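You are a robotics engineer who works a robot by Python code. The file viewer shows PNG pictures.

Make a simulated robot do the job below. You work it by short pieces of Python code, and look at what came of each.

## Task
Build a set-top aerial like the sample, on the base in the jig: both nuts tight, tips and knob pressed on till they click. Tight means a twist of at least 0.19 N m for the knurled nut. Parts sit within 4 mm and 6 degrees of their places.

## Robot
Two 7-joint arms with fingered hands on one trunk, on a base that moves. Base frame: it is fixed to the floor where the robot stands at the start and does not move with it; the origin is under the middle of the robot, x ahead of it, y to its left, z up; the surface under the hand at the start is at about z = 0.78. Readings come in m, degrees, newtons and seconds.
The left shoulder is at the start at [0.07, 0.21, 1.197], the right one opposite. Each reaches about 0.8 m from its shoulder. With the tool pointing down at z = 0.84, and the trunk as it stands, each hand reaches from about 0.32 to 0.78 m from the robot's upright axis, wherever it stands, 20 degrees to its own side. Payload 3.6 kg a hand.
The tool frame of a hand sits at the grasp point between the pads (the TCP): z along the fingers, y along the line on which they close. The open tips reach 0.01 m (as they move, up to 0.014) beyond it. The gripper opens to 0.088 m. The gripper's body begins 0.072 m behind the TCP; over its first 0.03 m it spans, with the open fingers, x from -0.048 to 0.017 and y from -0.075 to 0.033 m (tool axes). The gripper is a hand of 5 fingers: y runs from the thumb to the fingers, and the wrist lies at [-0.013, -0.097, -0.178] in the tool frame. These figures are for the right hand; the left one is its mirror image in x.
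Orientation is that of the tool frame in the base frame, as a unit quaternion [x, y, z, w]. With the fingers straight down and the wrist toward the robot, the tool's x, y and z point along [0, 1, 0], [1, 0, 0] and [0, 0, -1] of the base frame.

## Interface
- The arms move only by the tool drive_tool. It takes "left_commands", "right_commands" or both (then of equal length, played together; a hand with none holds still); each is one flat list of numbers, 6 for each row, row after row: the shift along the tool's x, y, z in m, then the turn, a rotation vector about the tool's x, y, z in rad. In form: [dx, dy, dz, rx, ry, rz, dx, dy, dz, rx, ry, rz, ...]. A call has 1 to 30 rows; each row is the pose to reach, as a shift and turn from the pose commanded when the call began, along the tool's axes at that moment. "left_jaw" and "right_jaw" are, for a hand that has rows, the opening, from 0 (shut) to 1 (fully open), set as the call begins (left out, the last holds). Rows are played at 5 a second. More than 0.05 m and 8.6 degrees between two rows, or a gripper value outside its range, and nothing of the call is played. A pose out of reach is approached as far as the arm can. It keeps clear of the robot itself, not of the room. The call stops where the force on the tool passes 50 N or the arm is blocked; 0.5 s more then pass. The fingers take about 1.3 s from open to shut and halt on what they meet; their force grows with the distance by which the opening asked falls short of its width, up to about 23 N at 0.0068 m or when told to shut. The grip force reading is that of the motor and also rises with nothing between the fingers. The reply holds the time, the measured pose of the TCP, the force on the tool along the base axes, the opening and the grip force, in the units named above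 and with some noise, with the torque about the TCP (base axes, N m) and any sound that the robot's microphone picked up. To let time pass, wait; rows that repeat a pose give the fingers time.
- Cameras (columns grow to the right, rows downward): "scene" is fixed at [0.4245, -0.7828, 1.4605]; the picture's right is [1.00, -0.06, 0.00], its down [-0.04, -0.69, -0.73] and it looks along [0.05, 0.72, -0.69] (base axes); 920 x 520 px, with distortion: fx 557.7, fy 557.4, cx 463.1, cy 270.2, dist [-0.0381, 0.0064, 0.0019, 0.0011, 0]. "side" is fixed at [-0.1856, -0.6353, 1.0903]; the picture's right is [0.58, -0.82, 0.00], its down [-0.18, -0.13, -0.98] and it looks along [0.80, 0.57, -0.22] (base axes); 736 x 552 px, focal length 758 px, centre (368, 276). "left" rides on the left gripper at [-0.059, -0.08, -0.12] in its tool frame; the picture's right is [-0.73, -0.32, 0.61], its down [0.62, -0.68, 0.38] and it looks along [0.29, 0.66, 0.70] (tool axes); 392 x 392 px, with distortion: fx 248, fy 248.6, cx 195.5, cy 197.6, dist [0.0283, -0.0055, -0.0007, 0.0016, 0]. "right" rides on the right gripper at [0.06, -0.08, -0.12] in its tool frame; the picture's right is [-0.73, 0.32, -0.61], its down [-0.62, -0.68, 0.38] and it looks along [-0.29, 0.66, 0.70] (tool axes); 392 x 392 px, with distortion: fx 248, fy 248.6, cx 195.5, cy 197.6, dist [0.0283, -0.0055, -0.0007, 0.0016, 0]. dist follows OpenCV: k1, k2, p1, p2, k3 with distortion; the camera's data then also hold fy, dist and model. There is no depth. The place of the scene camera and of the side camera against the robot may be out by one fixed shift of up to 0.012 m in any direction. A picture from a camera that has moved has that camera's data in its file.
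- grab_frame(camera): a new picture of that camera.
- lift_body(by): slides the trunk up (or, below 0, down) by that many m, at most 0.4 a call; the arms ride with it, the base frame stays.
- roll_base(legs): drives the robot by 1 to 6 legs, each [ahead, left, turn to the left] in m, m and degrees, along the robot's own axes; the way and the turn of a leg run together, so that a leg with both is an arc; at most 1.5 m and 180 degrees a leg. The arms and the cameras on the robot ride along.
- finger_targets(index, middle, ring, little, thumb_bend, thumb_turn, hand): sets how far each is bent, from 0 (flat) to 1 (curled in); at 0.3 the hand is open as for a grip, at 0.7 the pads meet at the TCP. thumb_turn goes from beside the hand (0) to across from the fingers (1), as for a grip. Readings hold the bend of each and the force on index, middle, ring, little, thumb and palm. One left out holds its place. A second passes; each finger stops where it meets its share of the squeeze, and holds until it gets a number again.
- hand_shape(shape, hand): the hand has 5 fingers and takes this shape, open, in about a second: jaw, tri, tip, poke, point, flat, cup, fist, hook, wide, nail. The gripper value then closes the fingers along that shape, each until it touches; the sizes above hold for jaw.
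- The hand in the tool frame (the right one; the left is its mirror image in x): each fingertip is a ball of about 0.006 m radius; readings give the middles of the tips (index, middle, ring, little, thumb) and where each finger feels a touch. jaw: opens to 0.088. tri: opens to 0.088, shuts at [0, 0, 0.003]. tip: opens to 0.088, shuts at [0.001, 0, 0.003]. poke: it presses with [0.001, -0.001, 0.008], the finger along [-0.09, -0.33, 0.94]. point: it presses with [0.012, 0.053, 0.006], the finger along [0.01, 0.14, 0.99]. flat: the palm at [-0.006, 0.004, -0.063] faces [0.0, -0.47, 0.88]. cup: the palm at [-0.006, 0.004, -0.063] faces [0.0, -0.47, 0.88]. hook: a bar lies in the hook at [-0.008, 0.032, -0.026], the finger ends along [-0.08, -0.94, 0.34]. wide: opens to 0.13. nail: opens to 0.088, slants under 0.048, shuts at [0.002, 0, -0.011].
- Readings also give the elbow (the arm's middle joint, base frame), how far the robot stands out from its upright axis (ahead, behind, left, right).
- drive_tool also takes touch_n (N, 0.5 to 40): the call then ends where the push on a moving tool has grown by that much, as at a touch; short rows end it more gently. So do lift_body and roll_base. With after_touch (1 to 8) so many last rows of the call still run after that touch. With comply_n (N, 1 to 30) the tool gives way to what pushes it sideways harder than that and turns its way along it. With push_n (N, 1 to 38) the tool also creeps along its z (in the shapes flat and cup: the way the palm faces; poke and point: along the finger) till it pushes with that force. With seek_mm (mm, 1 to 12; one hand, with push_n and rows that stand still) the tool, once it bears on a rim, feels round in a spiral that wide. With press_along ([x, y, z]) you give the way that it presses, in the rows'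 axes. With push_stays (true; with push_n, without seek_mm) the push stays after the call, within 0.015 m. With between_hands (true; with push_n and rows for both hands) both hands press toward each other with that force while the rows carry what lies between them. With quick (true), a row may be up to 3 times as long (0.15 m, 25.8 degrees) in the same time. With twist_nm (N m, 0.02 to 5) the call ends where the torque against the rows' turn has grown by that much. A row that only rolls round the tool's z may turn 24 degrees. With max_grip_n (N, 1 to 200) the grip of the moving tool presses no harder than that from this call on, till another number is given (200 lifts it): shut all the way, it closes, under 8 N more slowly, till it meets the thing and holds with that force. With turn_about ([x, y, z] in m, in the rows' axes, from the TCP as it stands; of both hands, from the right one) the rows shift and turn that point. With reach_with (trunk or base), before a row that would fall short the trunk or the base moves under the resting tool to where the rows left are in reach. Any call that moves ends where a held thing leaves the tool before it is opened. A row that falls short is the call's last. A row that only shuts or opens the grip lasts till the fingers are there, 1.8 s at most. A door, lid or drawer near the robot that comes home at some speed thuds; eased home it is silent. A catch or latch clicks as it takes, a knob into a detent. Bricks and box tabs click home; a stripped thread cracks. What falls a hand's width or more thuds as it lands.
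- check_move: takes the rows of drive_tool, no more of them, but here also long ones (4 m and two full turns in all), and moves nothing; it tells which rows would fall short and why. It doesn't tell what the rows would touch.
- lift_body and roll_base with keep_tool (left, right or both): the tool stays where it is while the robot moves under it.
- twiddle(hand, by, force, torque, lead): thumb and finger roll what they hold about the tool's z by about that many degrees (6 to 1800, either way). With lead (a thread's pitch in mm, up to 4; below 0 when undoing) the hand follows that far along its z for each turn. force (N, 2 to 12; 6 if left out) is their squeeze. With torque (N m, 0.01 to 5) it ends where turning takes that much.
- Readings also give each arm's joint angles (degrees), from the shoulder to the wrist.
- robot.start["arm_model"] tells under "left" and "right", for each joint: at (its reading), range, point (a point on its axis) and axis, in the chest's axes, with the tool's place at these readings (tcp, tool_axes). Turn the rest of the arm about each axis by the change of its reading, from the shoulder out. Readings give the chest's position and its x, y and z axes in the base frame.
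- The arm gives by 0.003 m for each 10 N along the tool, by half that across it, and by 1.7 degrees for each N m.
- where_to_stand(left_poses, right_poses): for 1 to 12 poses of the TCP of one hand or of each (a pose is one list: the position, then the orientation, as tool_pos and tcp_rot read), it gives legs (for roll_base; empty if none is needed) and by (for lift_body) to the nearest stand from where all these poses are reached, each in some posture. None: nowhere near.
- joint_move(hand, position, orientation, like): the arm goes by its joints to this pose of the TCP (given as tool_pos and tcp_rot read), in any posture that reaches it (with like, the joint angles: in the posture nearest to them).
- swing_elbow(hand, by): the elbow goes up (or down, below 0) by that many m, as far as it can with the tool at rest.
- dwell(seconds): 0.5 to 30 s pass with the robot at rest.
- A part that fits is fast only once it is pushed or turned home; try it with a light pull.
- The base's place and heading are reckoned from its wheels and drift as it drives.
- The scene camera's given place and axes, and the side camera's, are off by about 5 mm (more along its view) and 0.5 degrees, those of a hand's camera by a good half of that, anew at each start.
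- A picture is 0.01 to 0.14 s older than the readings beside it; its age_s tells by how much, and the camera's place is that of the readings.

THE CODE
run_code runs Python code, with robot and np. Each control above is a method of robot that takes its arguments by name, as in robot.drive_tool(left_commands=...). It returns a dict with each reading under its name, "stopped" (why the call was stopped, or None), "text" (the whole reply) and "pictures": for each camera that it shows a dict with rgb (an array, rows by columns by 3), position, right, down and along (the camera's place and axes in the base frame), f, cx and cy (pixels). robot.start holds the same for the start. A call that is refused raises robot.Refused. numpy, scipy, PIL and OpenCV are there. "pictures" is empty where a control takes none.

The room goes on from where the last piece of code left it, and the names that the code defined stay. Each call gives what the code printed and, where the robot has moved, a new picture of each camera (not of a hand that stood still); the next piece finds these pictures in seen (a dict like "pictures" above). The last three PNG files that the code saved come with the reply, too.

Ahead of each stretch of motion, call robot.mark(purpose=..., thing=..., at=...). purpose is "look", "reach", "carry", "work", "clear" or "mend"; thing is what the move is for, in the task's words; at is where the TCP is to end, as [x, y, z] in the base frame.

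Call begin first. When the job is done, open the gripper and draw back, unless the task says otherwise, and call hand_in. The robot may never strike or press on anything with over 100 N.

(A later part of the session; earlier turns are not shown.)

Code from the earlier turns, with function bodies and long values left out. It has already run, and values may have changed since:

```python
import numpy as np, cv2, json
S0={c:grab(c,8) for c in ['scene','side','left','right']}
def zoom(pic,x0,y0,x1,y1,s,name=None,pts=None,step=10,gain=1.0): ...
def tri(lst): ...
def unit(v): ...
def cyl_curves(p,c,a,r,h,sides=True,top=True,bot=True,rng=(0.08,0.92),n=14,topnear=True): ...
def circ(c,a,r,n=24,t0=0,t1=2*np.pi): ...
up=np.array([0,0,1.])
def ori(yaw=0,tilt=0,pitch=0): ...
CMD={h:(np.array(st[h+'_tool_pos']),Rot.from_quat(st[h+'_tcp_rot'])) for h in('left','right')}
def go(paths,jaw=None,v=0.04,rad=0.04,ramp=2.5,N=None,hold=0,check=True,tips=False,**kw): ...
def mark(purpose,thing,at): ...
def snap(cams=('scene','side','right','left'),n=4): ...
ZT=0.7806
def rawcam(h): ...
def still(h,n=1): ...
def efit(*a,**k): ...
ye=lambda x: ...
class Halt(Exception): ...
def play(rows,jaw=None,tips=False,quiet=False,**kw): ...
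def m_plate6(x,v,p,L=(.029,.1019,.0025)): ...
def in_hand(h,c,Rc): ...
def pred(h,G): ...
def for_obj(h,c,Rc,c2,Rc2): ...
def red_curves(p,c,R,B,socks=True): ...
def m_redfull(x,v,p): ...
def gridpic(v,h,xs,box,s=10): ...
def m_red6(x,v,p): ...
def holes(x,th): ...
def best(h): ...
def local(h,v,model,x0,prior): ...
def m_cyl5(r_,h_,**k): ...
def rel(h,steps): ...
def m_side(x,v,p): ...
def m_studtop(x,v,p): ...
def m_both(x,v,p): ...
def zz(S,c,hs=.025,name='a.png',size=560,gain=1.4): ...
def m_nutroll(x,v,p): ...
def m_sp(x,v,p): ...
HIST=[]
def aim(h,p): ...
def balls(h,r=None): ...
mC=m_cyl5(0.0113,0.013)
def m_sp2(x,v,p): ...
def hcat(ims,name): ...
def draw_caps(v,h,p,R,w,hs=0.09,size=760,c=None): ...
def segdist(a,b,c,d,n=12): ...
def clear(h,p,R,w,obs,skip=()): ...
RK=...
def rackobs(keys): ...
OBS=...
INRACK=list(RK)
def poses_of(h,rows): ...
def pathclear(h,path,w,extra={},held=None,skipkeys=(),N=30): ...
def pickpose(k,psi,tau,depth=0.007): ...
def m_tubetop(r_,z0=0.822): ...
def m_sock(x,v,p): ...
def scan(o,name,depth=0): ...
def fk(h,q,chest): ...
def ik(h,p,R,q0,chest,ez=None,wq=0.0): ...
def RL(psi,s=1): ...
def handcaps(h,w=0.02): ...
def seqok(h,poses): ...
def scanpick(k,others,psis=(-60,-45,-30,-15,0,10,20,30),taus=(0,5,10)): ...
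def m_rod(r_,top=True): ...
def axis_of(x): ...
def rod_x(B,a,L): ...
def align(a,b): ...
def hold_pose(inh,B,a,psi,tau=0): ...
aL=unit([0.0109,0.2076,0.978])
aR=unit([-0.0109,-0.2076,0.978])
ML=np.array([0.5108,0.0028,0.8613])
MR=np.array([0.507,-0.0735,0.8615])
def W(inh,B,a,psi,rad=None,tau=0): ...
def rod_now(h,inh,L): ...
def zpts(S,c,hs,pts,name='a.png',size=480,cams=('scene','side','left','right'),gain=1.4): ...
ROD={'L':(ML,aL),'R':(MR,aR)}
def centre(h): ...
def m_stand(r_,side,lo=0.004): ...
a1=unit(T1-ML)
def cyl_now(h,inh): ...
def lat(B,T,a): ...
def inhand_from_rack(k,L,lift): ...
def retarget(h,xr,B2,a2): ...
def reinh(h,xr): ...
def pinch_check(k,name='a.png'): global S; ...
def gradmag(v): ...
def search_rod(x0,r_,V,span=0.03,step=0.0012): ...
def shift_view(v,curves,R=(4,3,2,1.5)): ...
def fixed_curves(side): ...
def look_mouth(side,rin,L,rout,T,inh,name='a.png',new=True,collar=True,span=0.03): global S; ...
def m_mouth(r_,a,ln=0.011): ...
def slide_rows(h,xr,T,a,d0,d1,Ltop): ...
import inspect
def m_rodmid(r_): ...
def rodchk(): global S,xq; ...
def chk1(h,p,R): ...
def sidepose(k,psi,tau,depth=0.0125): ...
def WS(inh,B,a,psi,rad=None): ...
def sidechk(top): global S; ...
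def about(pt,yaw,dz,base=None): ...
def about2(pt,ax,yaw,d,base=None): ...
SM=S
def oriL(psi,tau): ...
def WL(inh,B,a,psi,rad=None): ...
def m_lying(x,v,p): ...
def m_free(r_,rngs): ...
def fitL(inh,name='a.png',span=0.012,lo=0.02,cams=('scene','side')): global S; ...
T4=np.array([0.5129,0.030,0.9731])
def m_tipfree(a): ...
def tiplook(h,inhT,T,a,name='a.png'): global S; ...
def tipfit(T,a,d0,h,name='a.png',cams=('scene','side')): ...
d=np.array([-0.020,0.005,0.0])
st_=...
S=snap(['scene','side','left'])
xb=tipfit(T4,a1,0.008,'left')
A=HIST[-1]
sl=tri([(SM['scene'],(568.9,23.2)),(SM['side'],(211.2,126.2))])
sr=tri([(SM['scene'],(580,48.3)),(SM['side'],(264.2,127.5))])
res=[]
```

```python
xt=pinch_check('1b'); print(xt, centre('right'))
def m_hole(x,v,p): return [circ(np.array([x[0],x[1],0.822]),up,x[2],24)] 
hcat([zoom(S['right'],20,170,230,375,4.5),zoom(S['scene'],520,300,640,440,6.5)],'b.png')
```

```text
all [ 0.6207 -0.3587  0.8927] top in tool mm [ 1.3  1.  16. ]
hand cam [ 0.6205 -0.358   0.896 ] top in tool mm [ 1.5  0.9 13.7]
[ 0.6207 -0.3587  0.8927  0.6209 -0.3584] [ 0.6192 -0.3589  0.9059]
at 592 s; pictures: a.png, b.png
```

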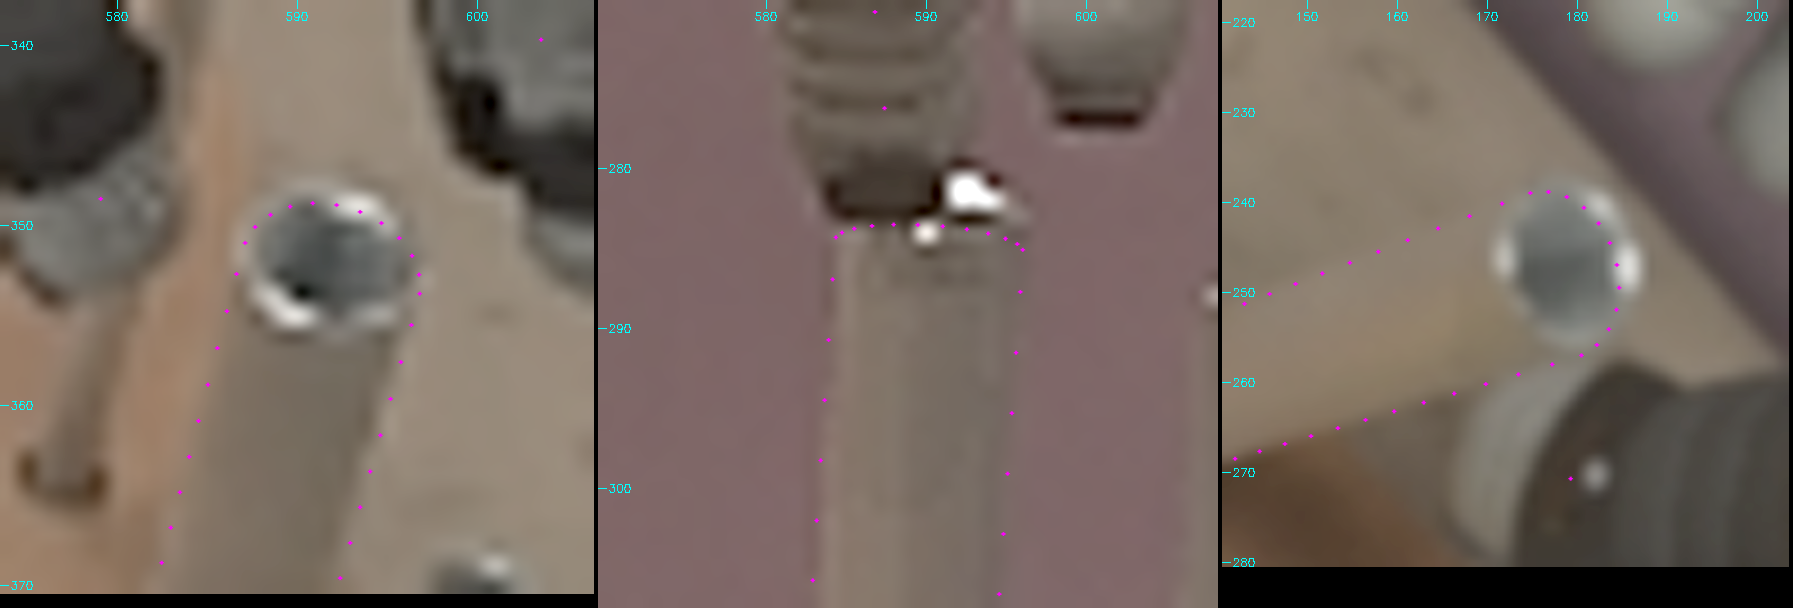

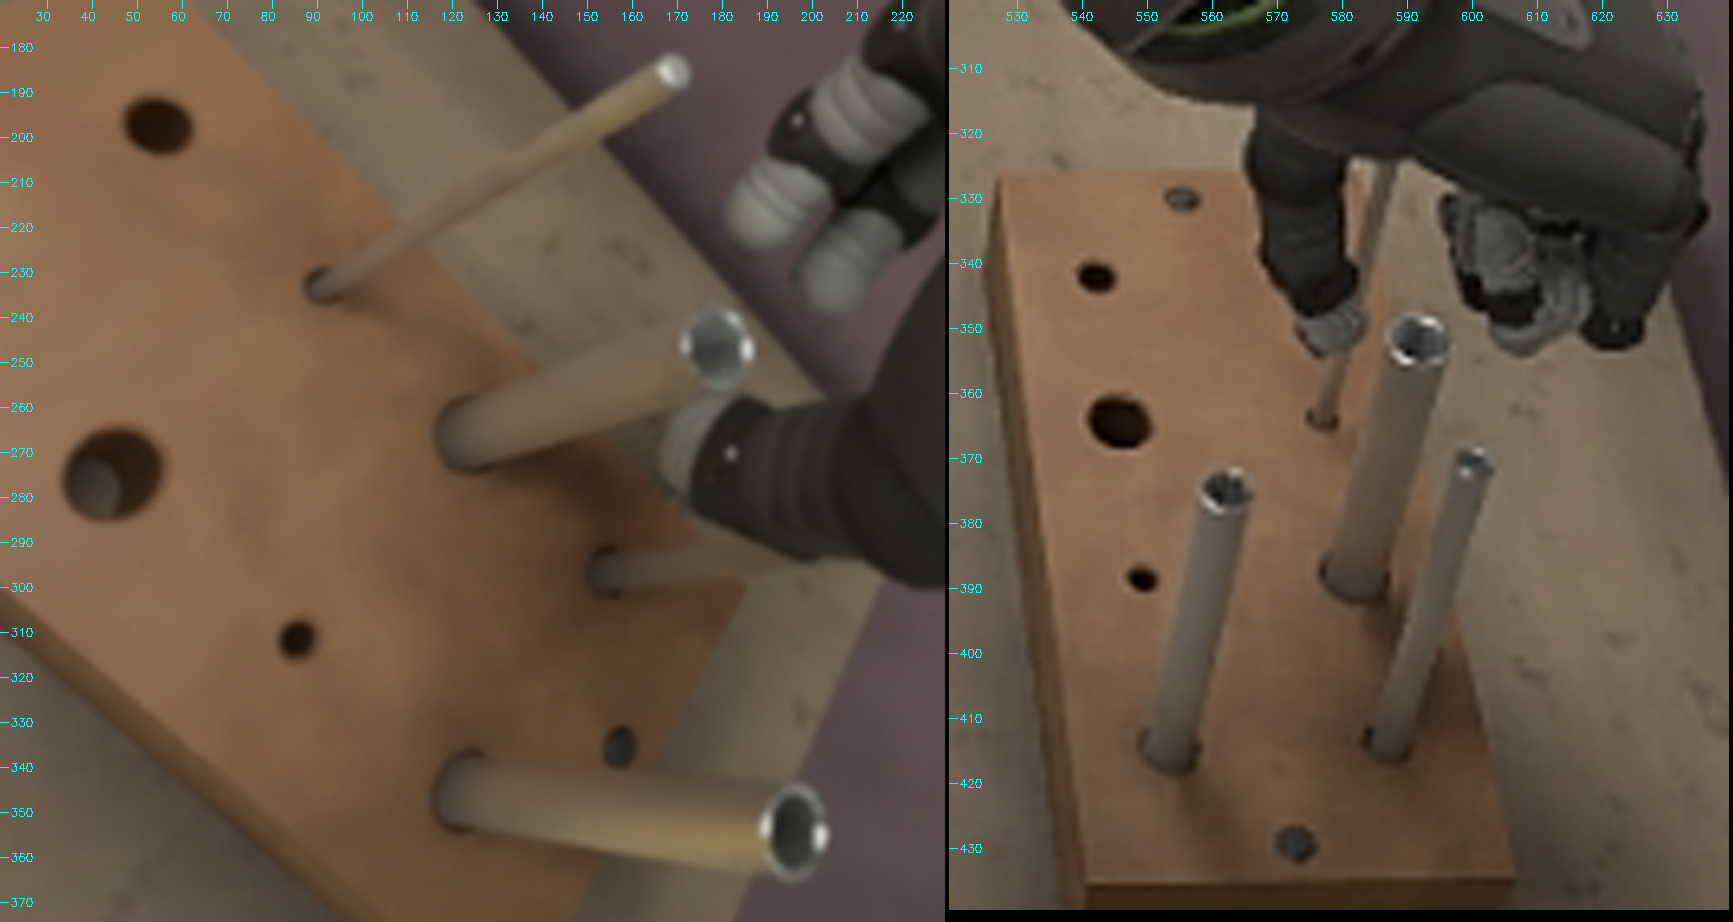

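```python
p,R=CMD['right']; tg=p+np.array([0.0,0.0006,-0.0195])
pl0,Rl0=CMD['left']; park=np.array([0.44,0.15,1.02])
mark('reach','widest tube of the right whip',tg)
r=go({'right':[(tg,R)],'left':[(pl0+[-0.004,0.008,0.012],Rl0,0.01),(park,ori(-25,5))]},v=0.025,tips=True)
RK['1b']=(0.6207,-0.3586,0.896,0.0062)
xt=pinch_check('1b'); p,R=best('right'); print(centre('right'),R.inv().apply(np.array([0.6207,-0.3586,centre('right')[2]])-p))
```

```text
t 593.6 stopped: None
   left joints allow a turn about the tool's z of [130.0, -140.0]
   right joints allow a turn about the tool's z of [50.0, 0.0]
  right [ 0.619  -0.3584  0.8892] err mm [-1.4 -0.2  0.7] deg [-0.01  0.11  0.3 ] F [-0.3, 0.0, 0.0] T [0.01, 0.03, 0.02] open 0.0215 grip 0.1 [0.1, 0.1, 0.0, 0.1, 0.0, 0.0]
    tips [[0.0086, 0.0173, 0.0031], [-0.0069, 0.0172, 0.0033], [-0.0209, -0.0064, -0.0461], [-0.0308, -0.007, -0.0504], [0.0003, -0.0182, 0.0026]] joints [47.8, 52.0, -48.6, 79.2, -125.7, 55.1, -167.0]
  left [0.4418 0.1521 1.0143] err mm [ 1.8  2.1 -5.7] deg [-0.07 -0.01  0.06] F [-0.8, -0.1, 0.2] T [-0.02, 0.0, 0.0] open 0.0219 grip 0.2 [0.1, 0.1, 0.1, 0.0, 0.0, 0.0]
    tips [[-0.0067, 0.0168, 0.0025], [0.0082, 0.0177, 0.0037], [0.0203, -0.006, -0.0463], [0.0309, -0.0066, -0.0525], [0.0006, -0.0175, 0.0018]] joints [71.2, 64.1, -71.3, 133.2, 62.4, -66.8, 47.5]
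all [ 0.6206 -0.3597  0.8951] top in tool mm [-1.   1.3 -6.2]
hand cam [ 0.6198 -0.3592  0.896 ] top in tool mm [ 0.4  0.5 -7.4]
[ 0.6187 -0.3588  0.886 ] [0.0006 0.0016 0.0029]
at 594 s; pictures: scene, right, left, side, a.png
```

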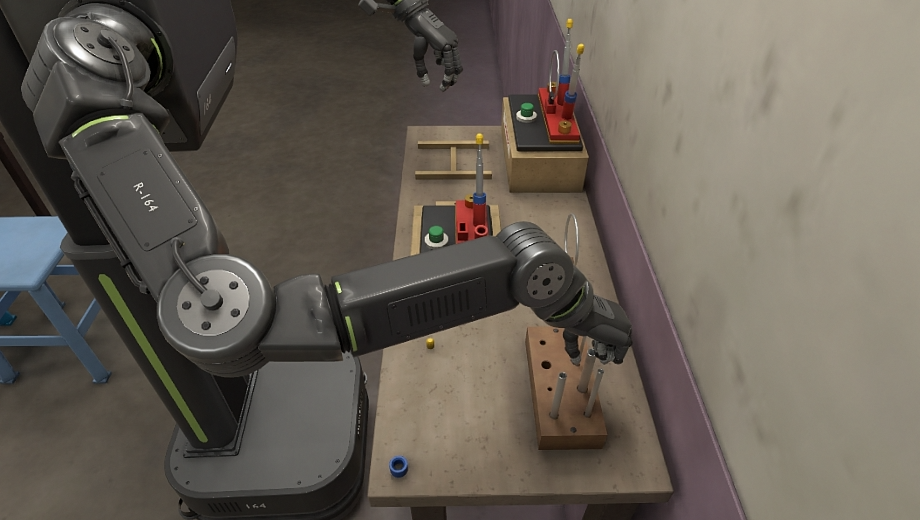

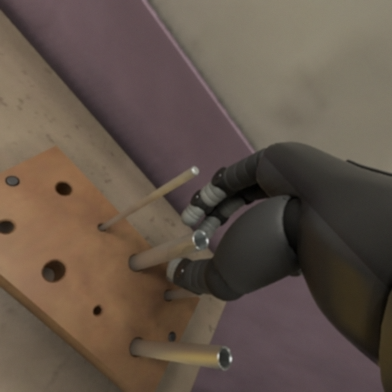

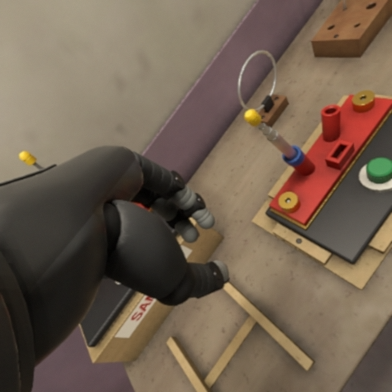

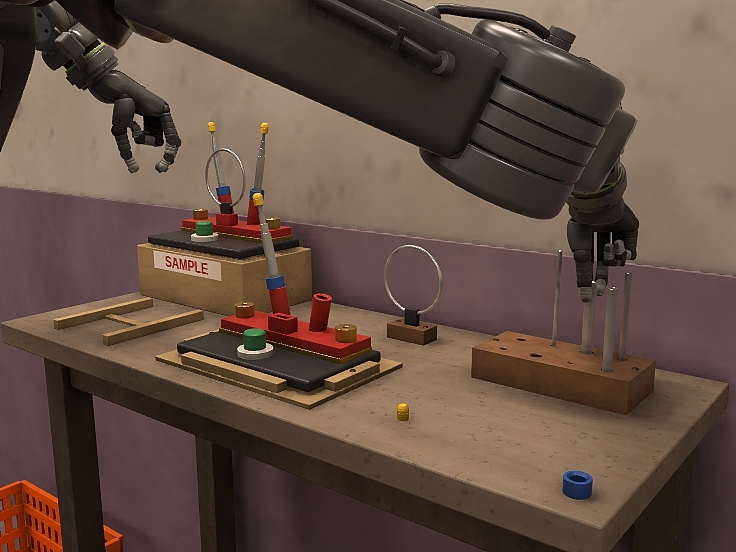

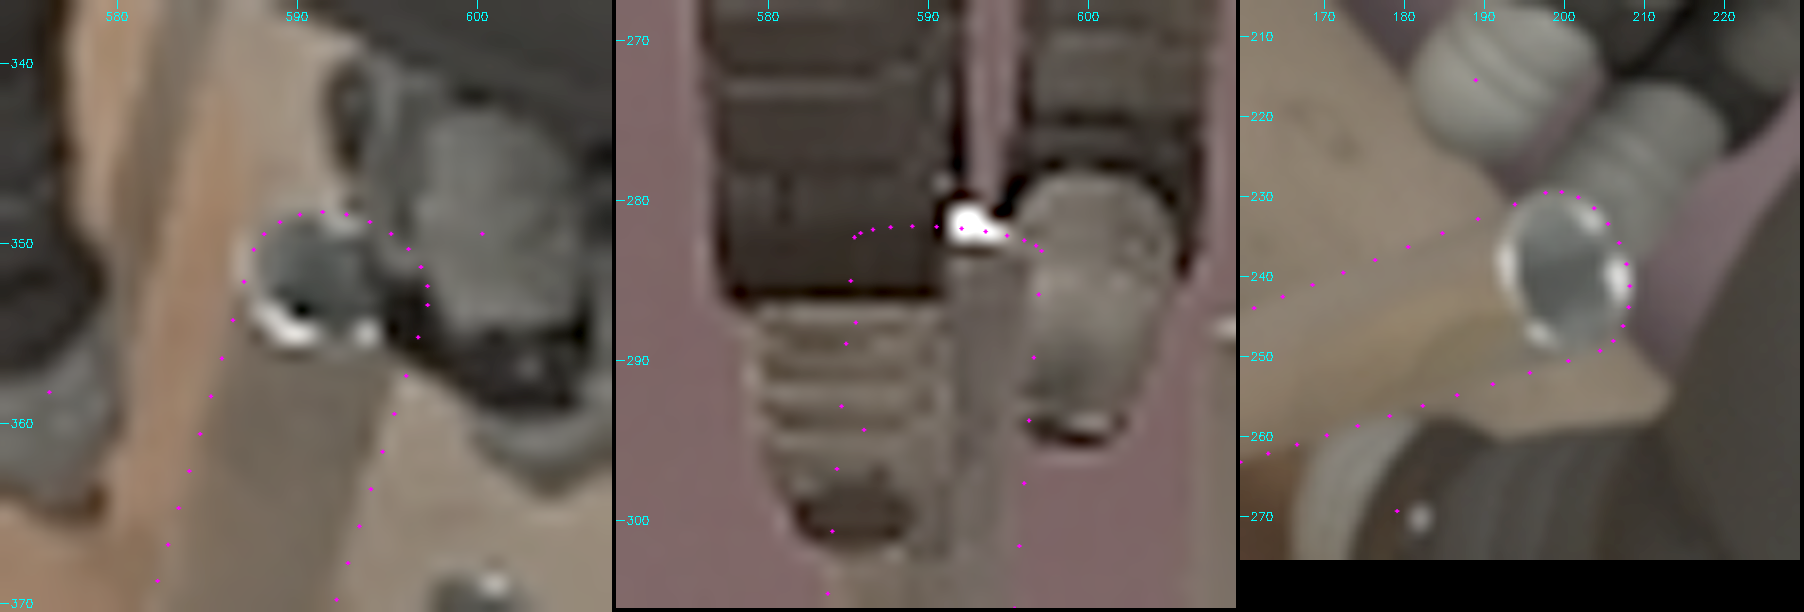

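```python
S=snap(); HIST.append(S)
def m_sockfix(a):
    def m(x,v,p): 
        C=cyl_curves(p,np.array(x[:3])-a*0.038,a,0.0107,0.038,n=10,bot=False,rng=(0.05,0.92),sides=(v['cam']!='scene'))
        return C
    return m
A=SM
for nm,V in (('now',[S['side'],S['scene']]),('now+left',[S['side'],S['scene'],S['left']]),('before',[A['scene']])):
    x=efit(m_sockfix(aR),MR,V,Rs=(2,1.5,1.2),prior=[.002,.002,.0001]); print(nm,x,(x-MR)*1000)
    if nm=='now': xs=x
zpts(S,MR-aR*0.01,0.03,lambda v,p:m_sockfix(aR)(xs,v,p),cams=('scene','side','left'),size=620,name='b.png')
r=play(still('right',4),jaw={'right':0.0},max_grip_n=5,tips=True)
p,R=CMD['right']
mark('carry','widest tube of the right whip',p+[0,0,0.04])
r=play(rel('right',[(0.0005,0,0.003),(0.0005,0,0.010),(0.0005,0,0.02),(0.0005,0,0.031),(0.0005,0,0.039),(0.0005,0,0.042)]),tips=True)
S=snap(['scene','side','right']); HIST.append(S)
L1=0.107
inh,B,a,xt=inhand_from_rack('1b',L1,0.042); INRACK.remove('1b')
x0r=rod_now('right',inh,L1)
zpts(S,B+a*0.05,0.07,lambda v,p:m_rod(0.0061)(x0r,v,p),cams=('scene','side','right'),size=620)
```

```text
now [ 0.5064 -0.0732  0.8616] [-0.6194  0.2815  0.1124]
now+left [ 0.5059 -0.0735  0.8616] [-1.0585  0.0159  0.0675]
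before [ 0.5073 -0.0729  0.8615] [0.327  0.6166 0.0036]
t 595.3 stopped: None
   left_mean force [-0.19, -0.11, 0.26]
   right_mean force [0.07, 0.06, 0.17]
   right_touch [[0.005, 0.0054, 0.0044], [-0.0038, 0.0047, 0.0046], None, None, [0.0008, -0.0051, 0.0028]]
   right joints allow a turn about the tool's z of [50.0, 0.0]
  right [ 0.6189 -0.3584  0.8893] err mm [-1.5 -0.2  0.8] deg [-0.01  0.11  0.3 ] F [0.0, 0.4, -0.3] T [0.01, 0.01, 0.0] open 0.0033 grip 4.0 [2.7, 2.1, 0.1, 0.0, 4.0, 0.1]
    tips [[0.0074, 0.0087, 0.0042], [-0.0079, 0.0066, 0.0043], [-0.0202, -0.0058, -0.051], [-0.03, -0.0061, -0.056], [0.0002, -0.0099, 0.0031]] joints [47.8, 52.1, -48.6, 79.3, -125.7, 55.0, -167.0]
t 596.9 stopped: None
   right_touch [[0.0053, 0.0054, 0.0043], [-0.0041, 0.0043, 0.0036], None, None, [0.0002, -0.0056, 0.0032]]
   right joints allow a turn about the tool's z of [40.0, 0.0]
  right [ 0.6204 -0.357   0.9306] err mm [-0.5  1.2  0.1] deg [-0.01  0.11  0.3 ] F [-0.4, -0.6, -0.5] T [-0.02, -0.01, 0.0] open 0.0032 grip 3.3 [2.8, 2.1, 0.0, 0.0, 3.8, 0.0]
    tips [[0.0074, 0.0087, 0.0042], [-0.0079, 0.0066, 0.0043], [-0.0205, -0.0053, -0.0503], [-0.03, -0.0061, -0.056], [0.0002, -0.0099, 0.0031]] joints [51.7, 53.5, -47.9, 82.2, -123.9, 60.4, -166.5]
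top [ 0.6215 -0.3562  0.9374  0.6176 -0.3607] inh (array([ 0.0025, -0.0025,  0.1006]), array([-0.0163,  0.0369, -0.9992])) top in hand [ 0.0008  0.0014 -0.0064]
at 597 s; pictures: scene, right, side, b.png, a.png
```

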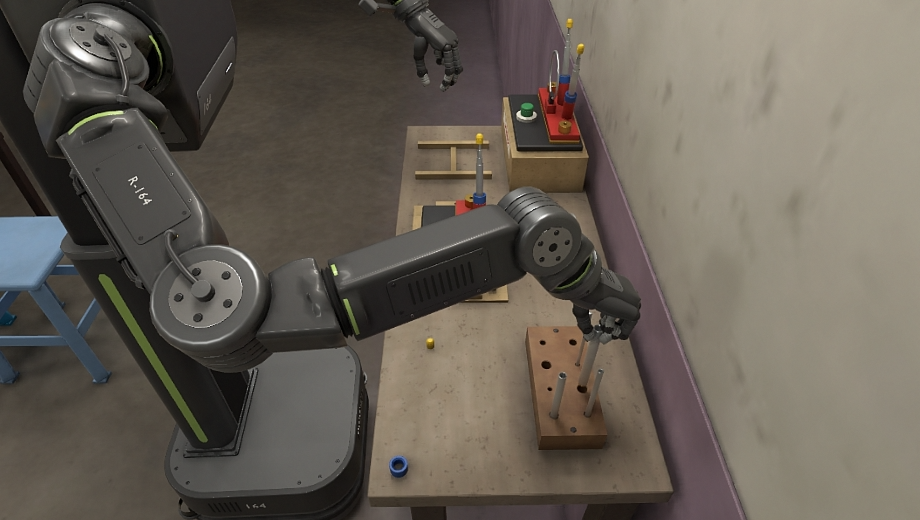

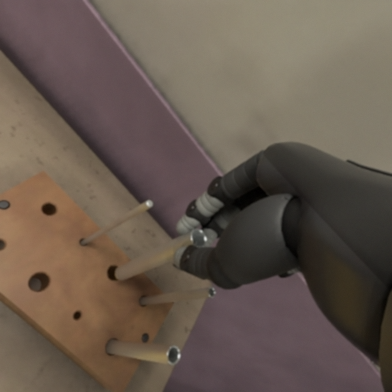

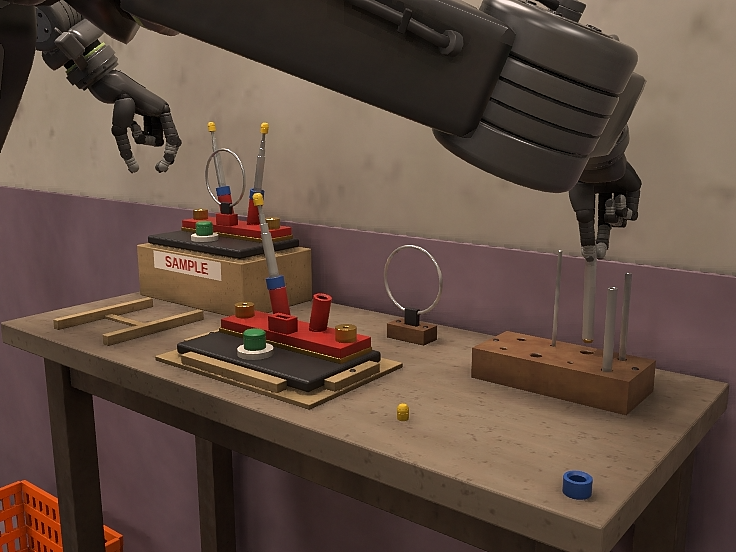

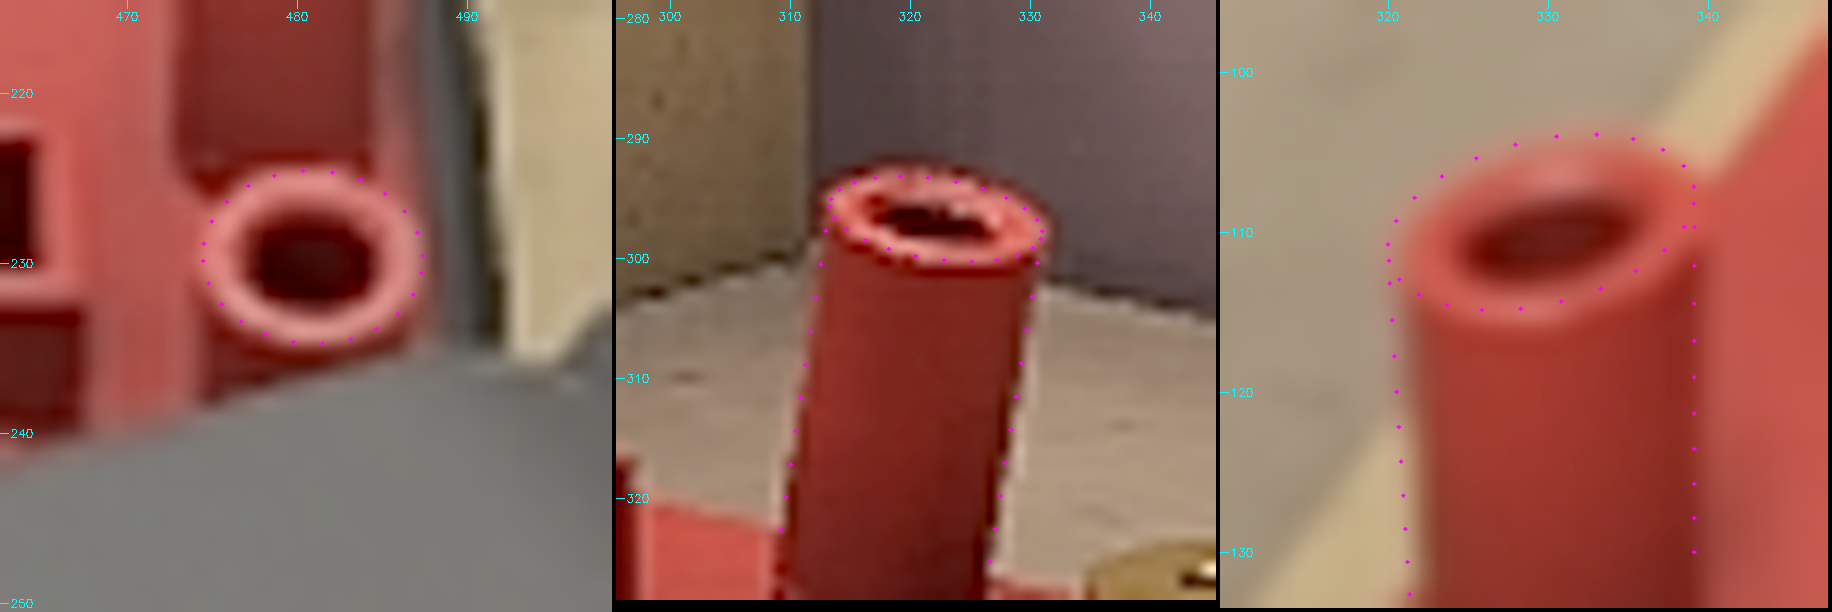

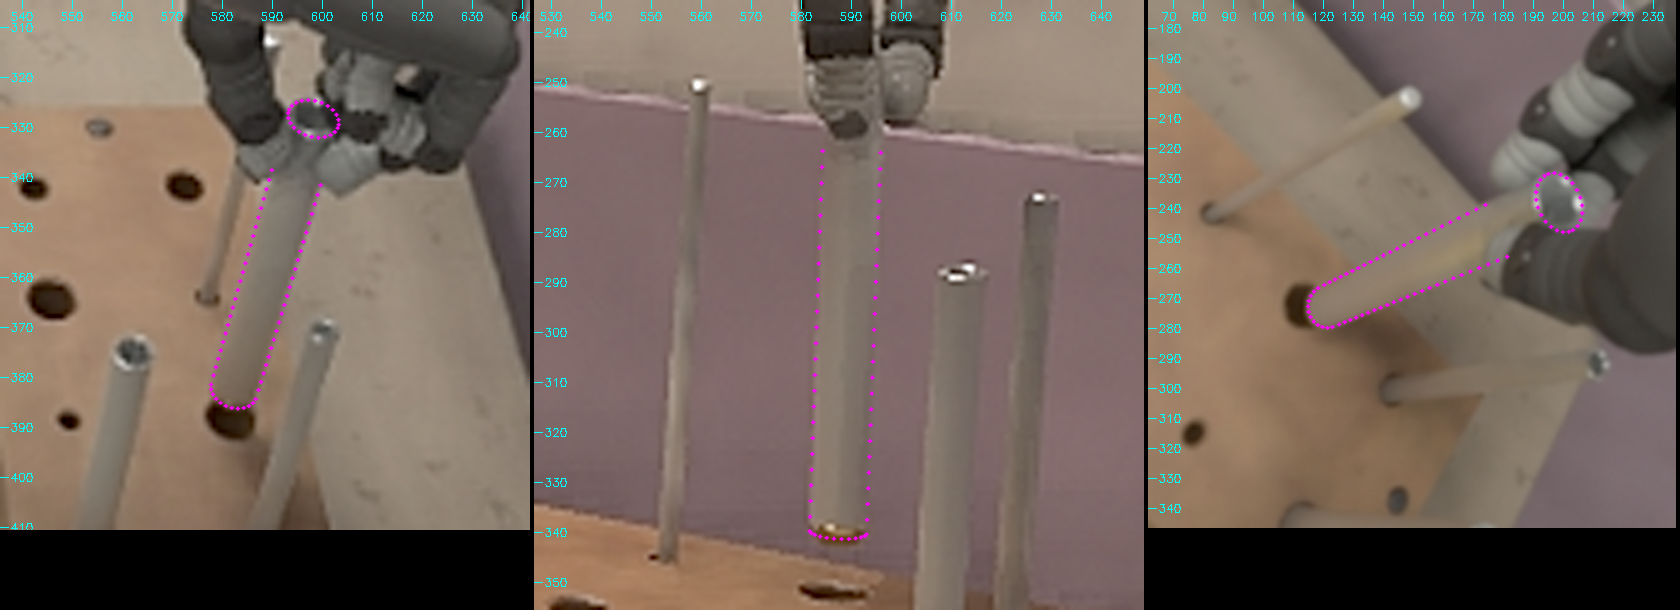

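```python
MR=np.array([0.5063,-0.0733,0.8616]); ML=ML+[-0.001,0,0]; ROD['R']=(MR,aR); ROD['L']=(ML,aL)
OBS['rodL']=(tuple(ML),tuple(np.array([0.509,0.032,0.979])),0.0065)
psi=18
path=[W(inh,(0.585,-0.345,0.865),up,8,0.03),W(inh,(0.53,-0.18,0.895),unit(up+aR),14,0.08),W(inh,MR+aR*0.012,aR,psi)]
pathclear('right',path,0.008,held=(inh[0],inh[0]+inh[1]*L1,0.0062))
print(seqok('right',[q[:2] for q in path]+[W(inh,MR-aR*0.04,aR,psi)]))
mark('carry','widest tube of the right whip',path[-1][0])
r=go({'right':path},v=0.028,tips=True); print(r['right_elbow'])
S=snap(['scene','side','right']); HIST.append(S)
def fitR(inh,L,rin,T,a,mouth,name='a.png',span=0.02,V=None):
    V=V or [S['scene'],S['side'],S['right']]
    x0r=rod_now('right',inh,L); x1=search_rod(x0r,rin,V,span=span)
    xr=efit(m_rod(rin,top=False),x1,V,Rs=(2,1.5,1.2),prior=[.003,.003,.002,.005,.005,.001])
    print('pred',x0r,'\nfit ',xr,np.degrees(np.arctan(xr[3:5]*10)),'lat,h',lat(xr[:3],T,a))
    zpts(S,(T+xr[:3])/2,0.025,lambda v,p:m_rod(rin)(xr,v,p)+mouth(T,v,p),cams=('scene','side','right'),size=620,name=name)
    return xr
xr=fitR(inh,L1,0.0061,MR,aR,m_sockfix(aR))
```

```text
clear mm [(np.float64(1.2), 'held', 'sockR', 29), (np.float64(20.6), 0, '4a', 1), (np.float64(28.8), 'held', '3b', 0), (np.float64(38.7), 'held', 'nutR', 25)]
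(True, 'every row is in reach')
t 601.0 stopped: None
   right_touch [[0.0052, 0.0052, 0.0025], [-0.0044, 0.0039, 0.0032], None, None, [0.0004, -0.0051, 0.0035]]
   right joints allow a turn about the tool's z of [150.0, -30.0]
  right [ 0.5034 -0.0983  0.9742] err mm [-0.8 -0.5  2.7] deg [-0.06  0.22  0.01] F [-0.3, -0.1, -0.7] T [-0.02, 0.04, 0.01] open 0.0039 grip 4.1 [2.9, 2.1, 0.0, 0.0, 4.0, 0.0]
    tips [[0.0084, 0.0083, 0.0037], [-0.0079, 0.0066, 0.0043], [-0.0209, -0.0049, -0.0525], [-0.0313, -0.0057, -0.0574], [0.0002, -0.0099, 0.0031]] joints [49.5, 46.3, -54.0, 121.9, -136.3, 70.2, -129.9]
[0.2527, -0.4152, 1.063]
pred [ 0.5052 -0.0774  0.8759 -0.0007 -0.0211  0.107 ] 
fit  [ 0.5052 -0.0769  0.878  -0.001  -0.022   0.107 ] [ -0.5782 -12.4107] lat,h (array([-0.0009, -0.0001, -0.    ]), np.float64(0.016768067015595904))
at 601 s; pictures: scene, right, side, a.png
```

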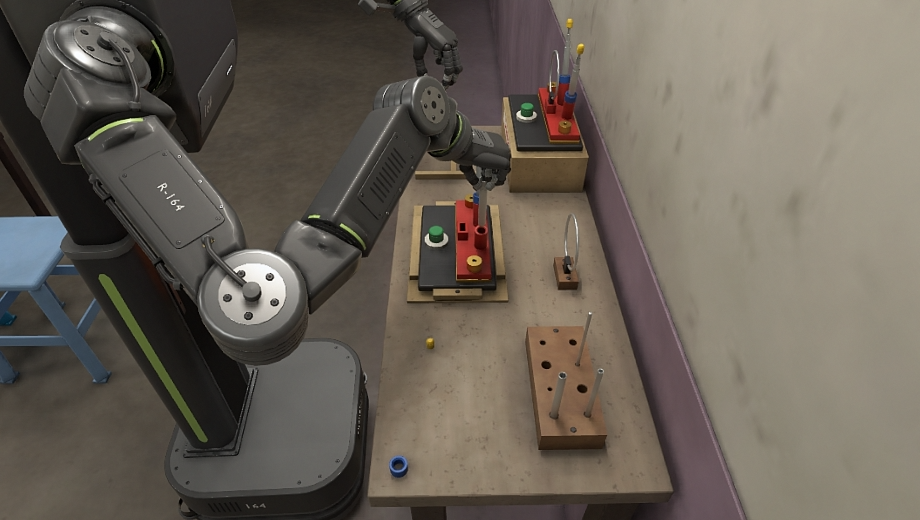

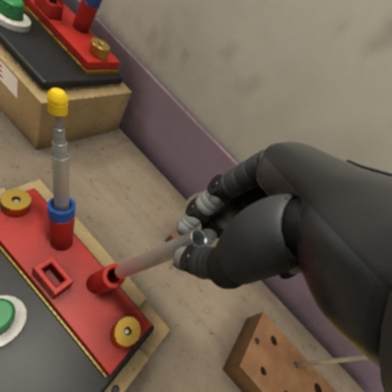

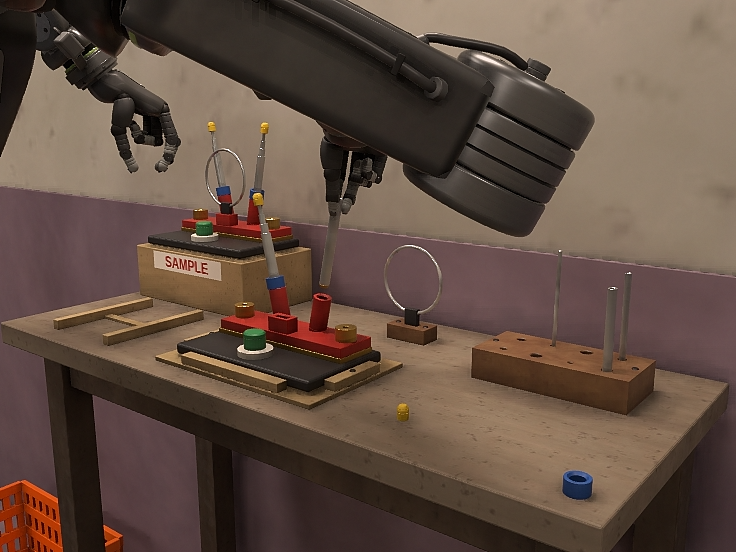

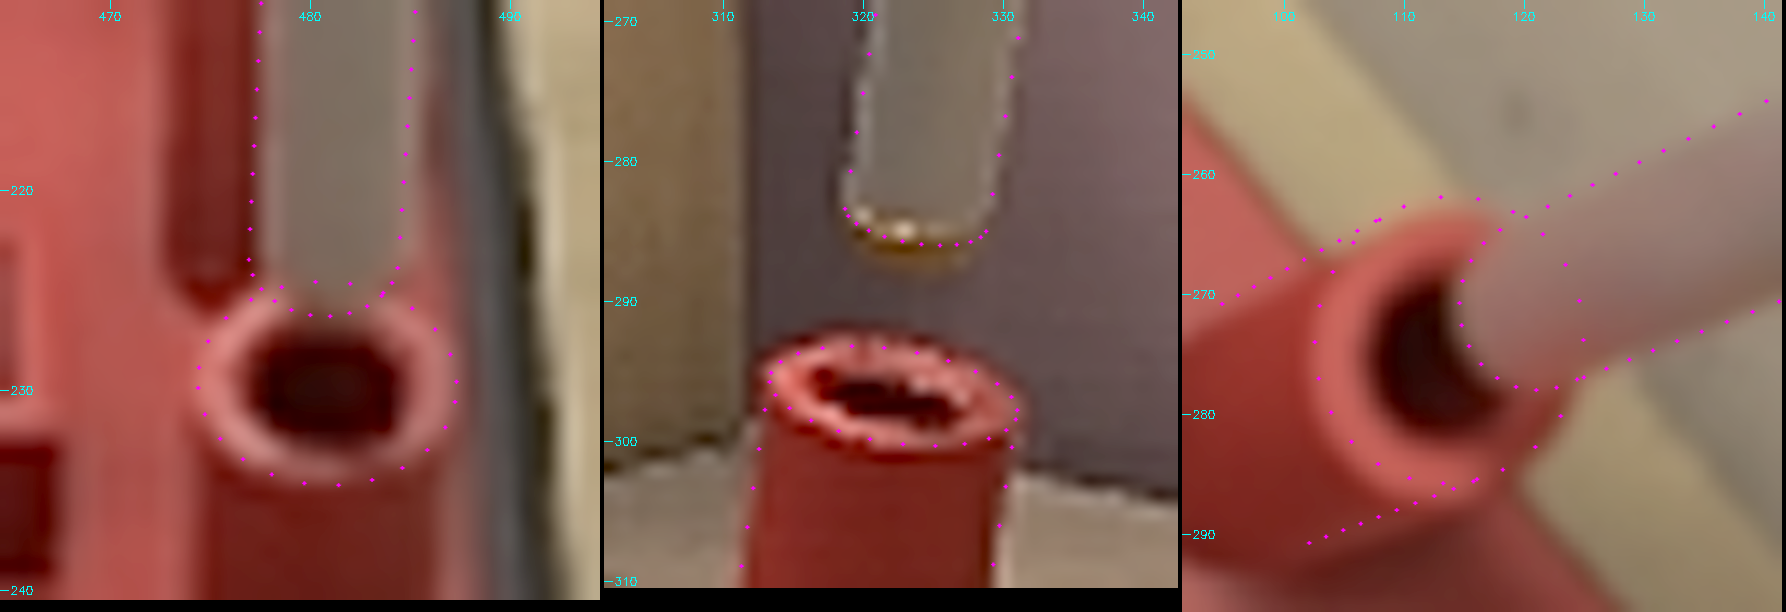

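```python
l=np.array([0.0007,0,0]); ds=[0.003,0.007,0.011,0.014,0.017,0.020,0.024,0.029,0.034,0.039,0.044,0.048,0.051,0.053,0.055]
mark('work','widest tube of the right whip',CMD['right'][0]+l-aR*0.053)
p_before=best('right')[0]; inh=reinh('right',xr)
r=play(rel('right',[l-aR*d for d in ds]),tips=True,touch_n=3)
print('went',lat(best('right')[0],p_before,aR))
S=snap(['scene','side','right']); HIST.append(S)
x0r=rod_now('right',inh,L1); print(lat(x0r[:3],MR,aR))
zpts(S,MR+aR*0.035,0.06,lambda v,p:m_rod(0.0061)(x0r,v,p),cams=('scene','side','right'),size=620)
```

```text
t 604.3 stopped: None
   right_touch [[0.0062, 0.0052, 0.0031], [-0.0037, 0.0026, 0.0078], None, None, [0.0012, -0.0052, 0.0014]]
   right joints allow a turn about the tool's z of [20.0, -30.0]
  right [ 0.5034 -0.0881  0.9218] err mm [-2.1 -1.7  4.1] deg [-0.13  0.11  0.16] F [0.2, -0.5, 1.5] T [-0.01, 0.0, 0.01] open 0.0044 grip 4.1 [2.6, 2.2, 0.1, 0.1, 3.2, 0.1]
    tips [[0.0065, 0.0083, 0.0021], [-0.0081, 0.0061, 0.0028], [-0.0209, -0.0049, -0.0525], [-0.0313, -0.0057, -0.0574], [-0.0004, -0.0083, 0.002]] joints [44.3, 44.2, -57.6, 118.4, -144.0, 64.6, -129.0]
went (array([-0.0011,  0.0002,  0.    ]), np.float64(-0.05352206023521278))
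(array([-0.0019,  0.0001, -0.    ]), np.float64(-0.0367535391149258))
at 604 s; pictures: scene, right, side, a.png
```

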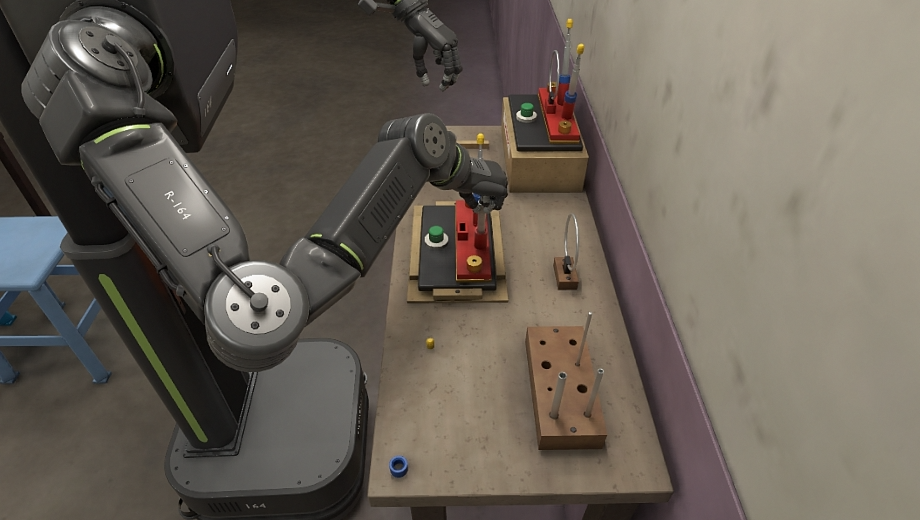

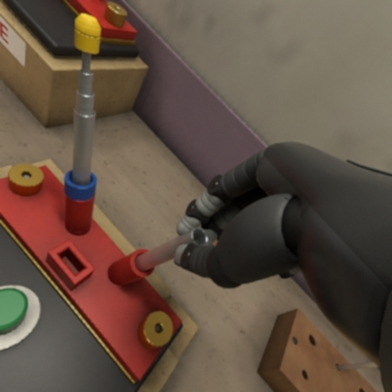

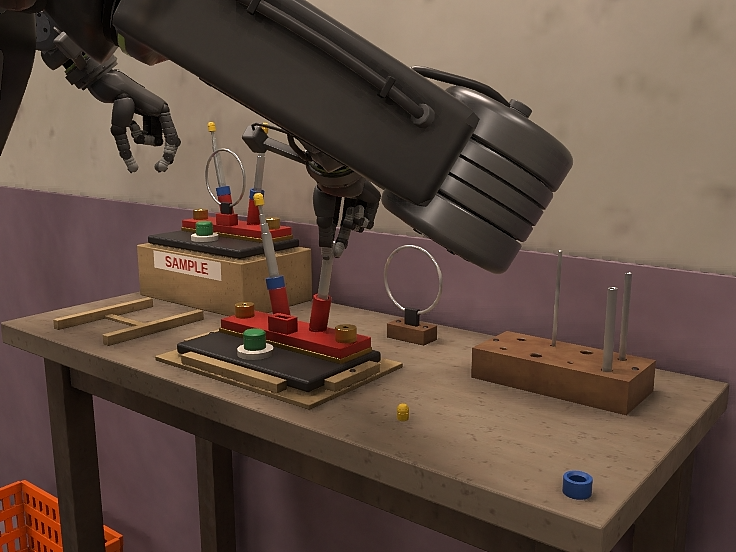

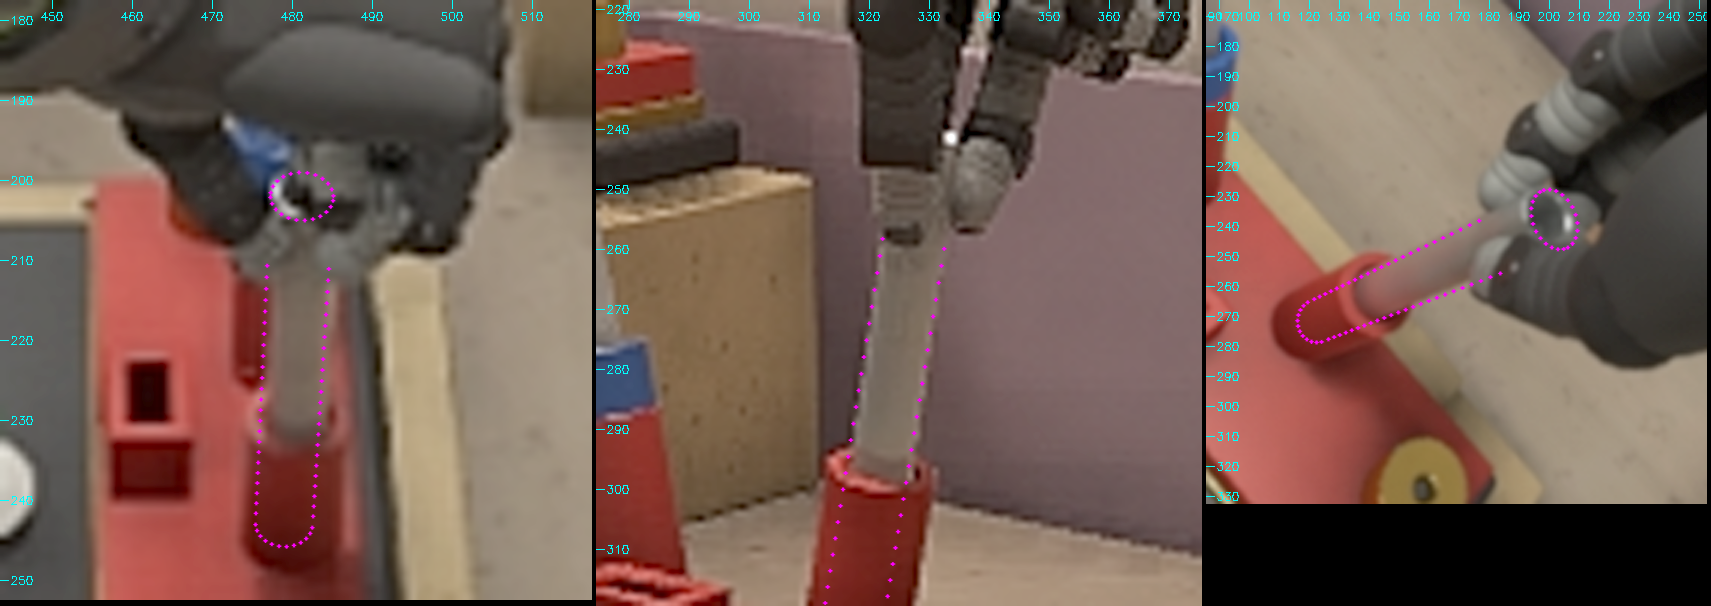

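```python
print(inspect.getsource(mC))
def m_col(x,v,p): return cyl_curves(p,np.array([x[0],x[1],ZT]),up,x[2],x[3],n=6)
xc=efit(m_col,[0.371,-0.4419,0.0112,0.013],[S['scene'],S['side']],prior=[.003,.003,.0005,.001]); print(xc)
zpts(S,(xc[0],xc[1],ZT+0.006),0.025,lambda v,p:m_col(xc,v,p),cams=('scene','side'),size=620)
def colpose(psi,tau=-26,hh=0.0085):
    R=ori(psi,tau); return np.array([xc[0],xc[1],ZT+hh])-R.apply([0.001,0,0.003]),R
for psi in (-45,-30,-15,0):
    pg,Rg=colpose(psi); inhC=(Rg.inv().apply(np.array([xc[0],xc[1],ZT])-pg),Rg.inv().apply(up))
    for ps2 in (0,15):
        print(psi,ps2,seqok('right',[(CMD['right'][0]+aR*0.03,CMD['right'][1]),(pg+[0,0,0.06],Rg),(pg,Rg),(pg+[0,0,0.08],Rg),W(inhC,MR+aR*0.085,aR,ps2,tau=-26),W(inhC,MR,aR,ps2,tau=-26)])[1][:170])
```

```text
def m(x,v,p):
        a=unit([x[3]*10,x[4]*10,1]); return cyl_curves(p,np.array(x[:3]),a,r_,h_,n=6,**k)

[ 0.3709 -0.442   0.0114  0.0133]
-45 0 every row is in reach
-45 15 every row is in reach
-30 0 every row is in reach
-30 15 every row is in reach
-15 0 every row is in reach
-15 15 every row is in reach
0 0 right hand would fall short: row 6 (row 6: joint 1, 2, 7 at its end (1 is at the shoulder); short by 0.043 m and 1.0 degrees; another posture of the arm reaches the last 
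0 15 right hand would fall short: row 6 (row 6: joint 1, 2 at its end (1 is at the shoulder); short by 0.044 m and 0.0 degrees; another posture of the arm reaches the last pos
at 604 s; pictures: scene, side, a.png
```

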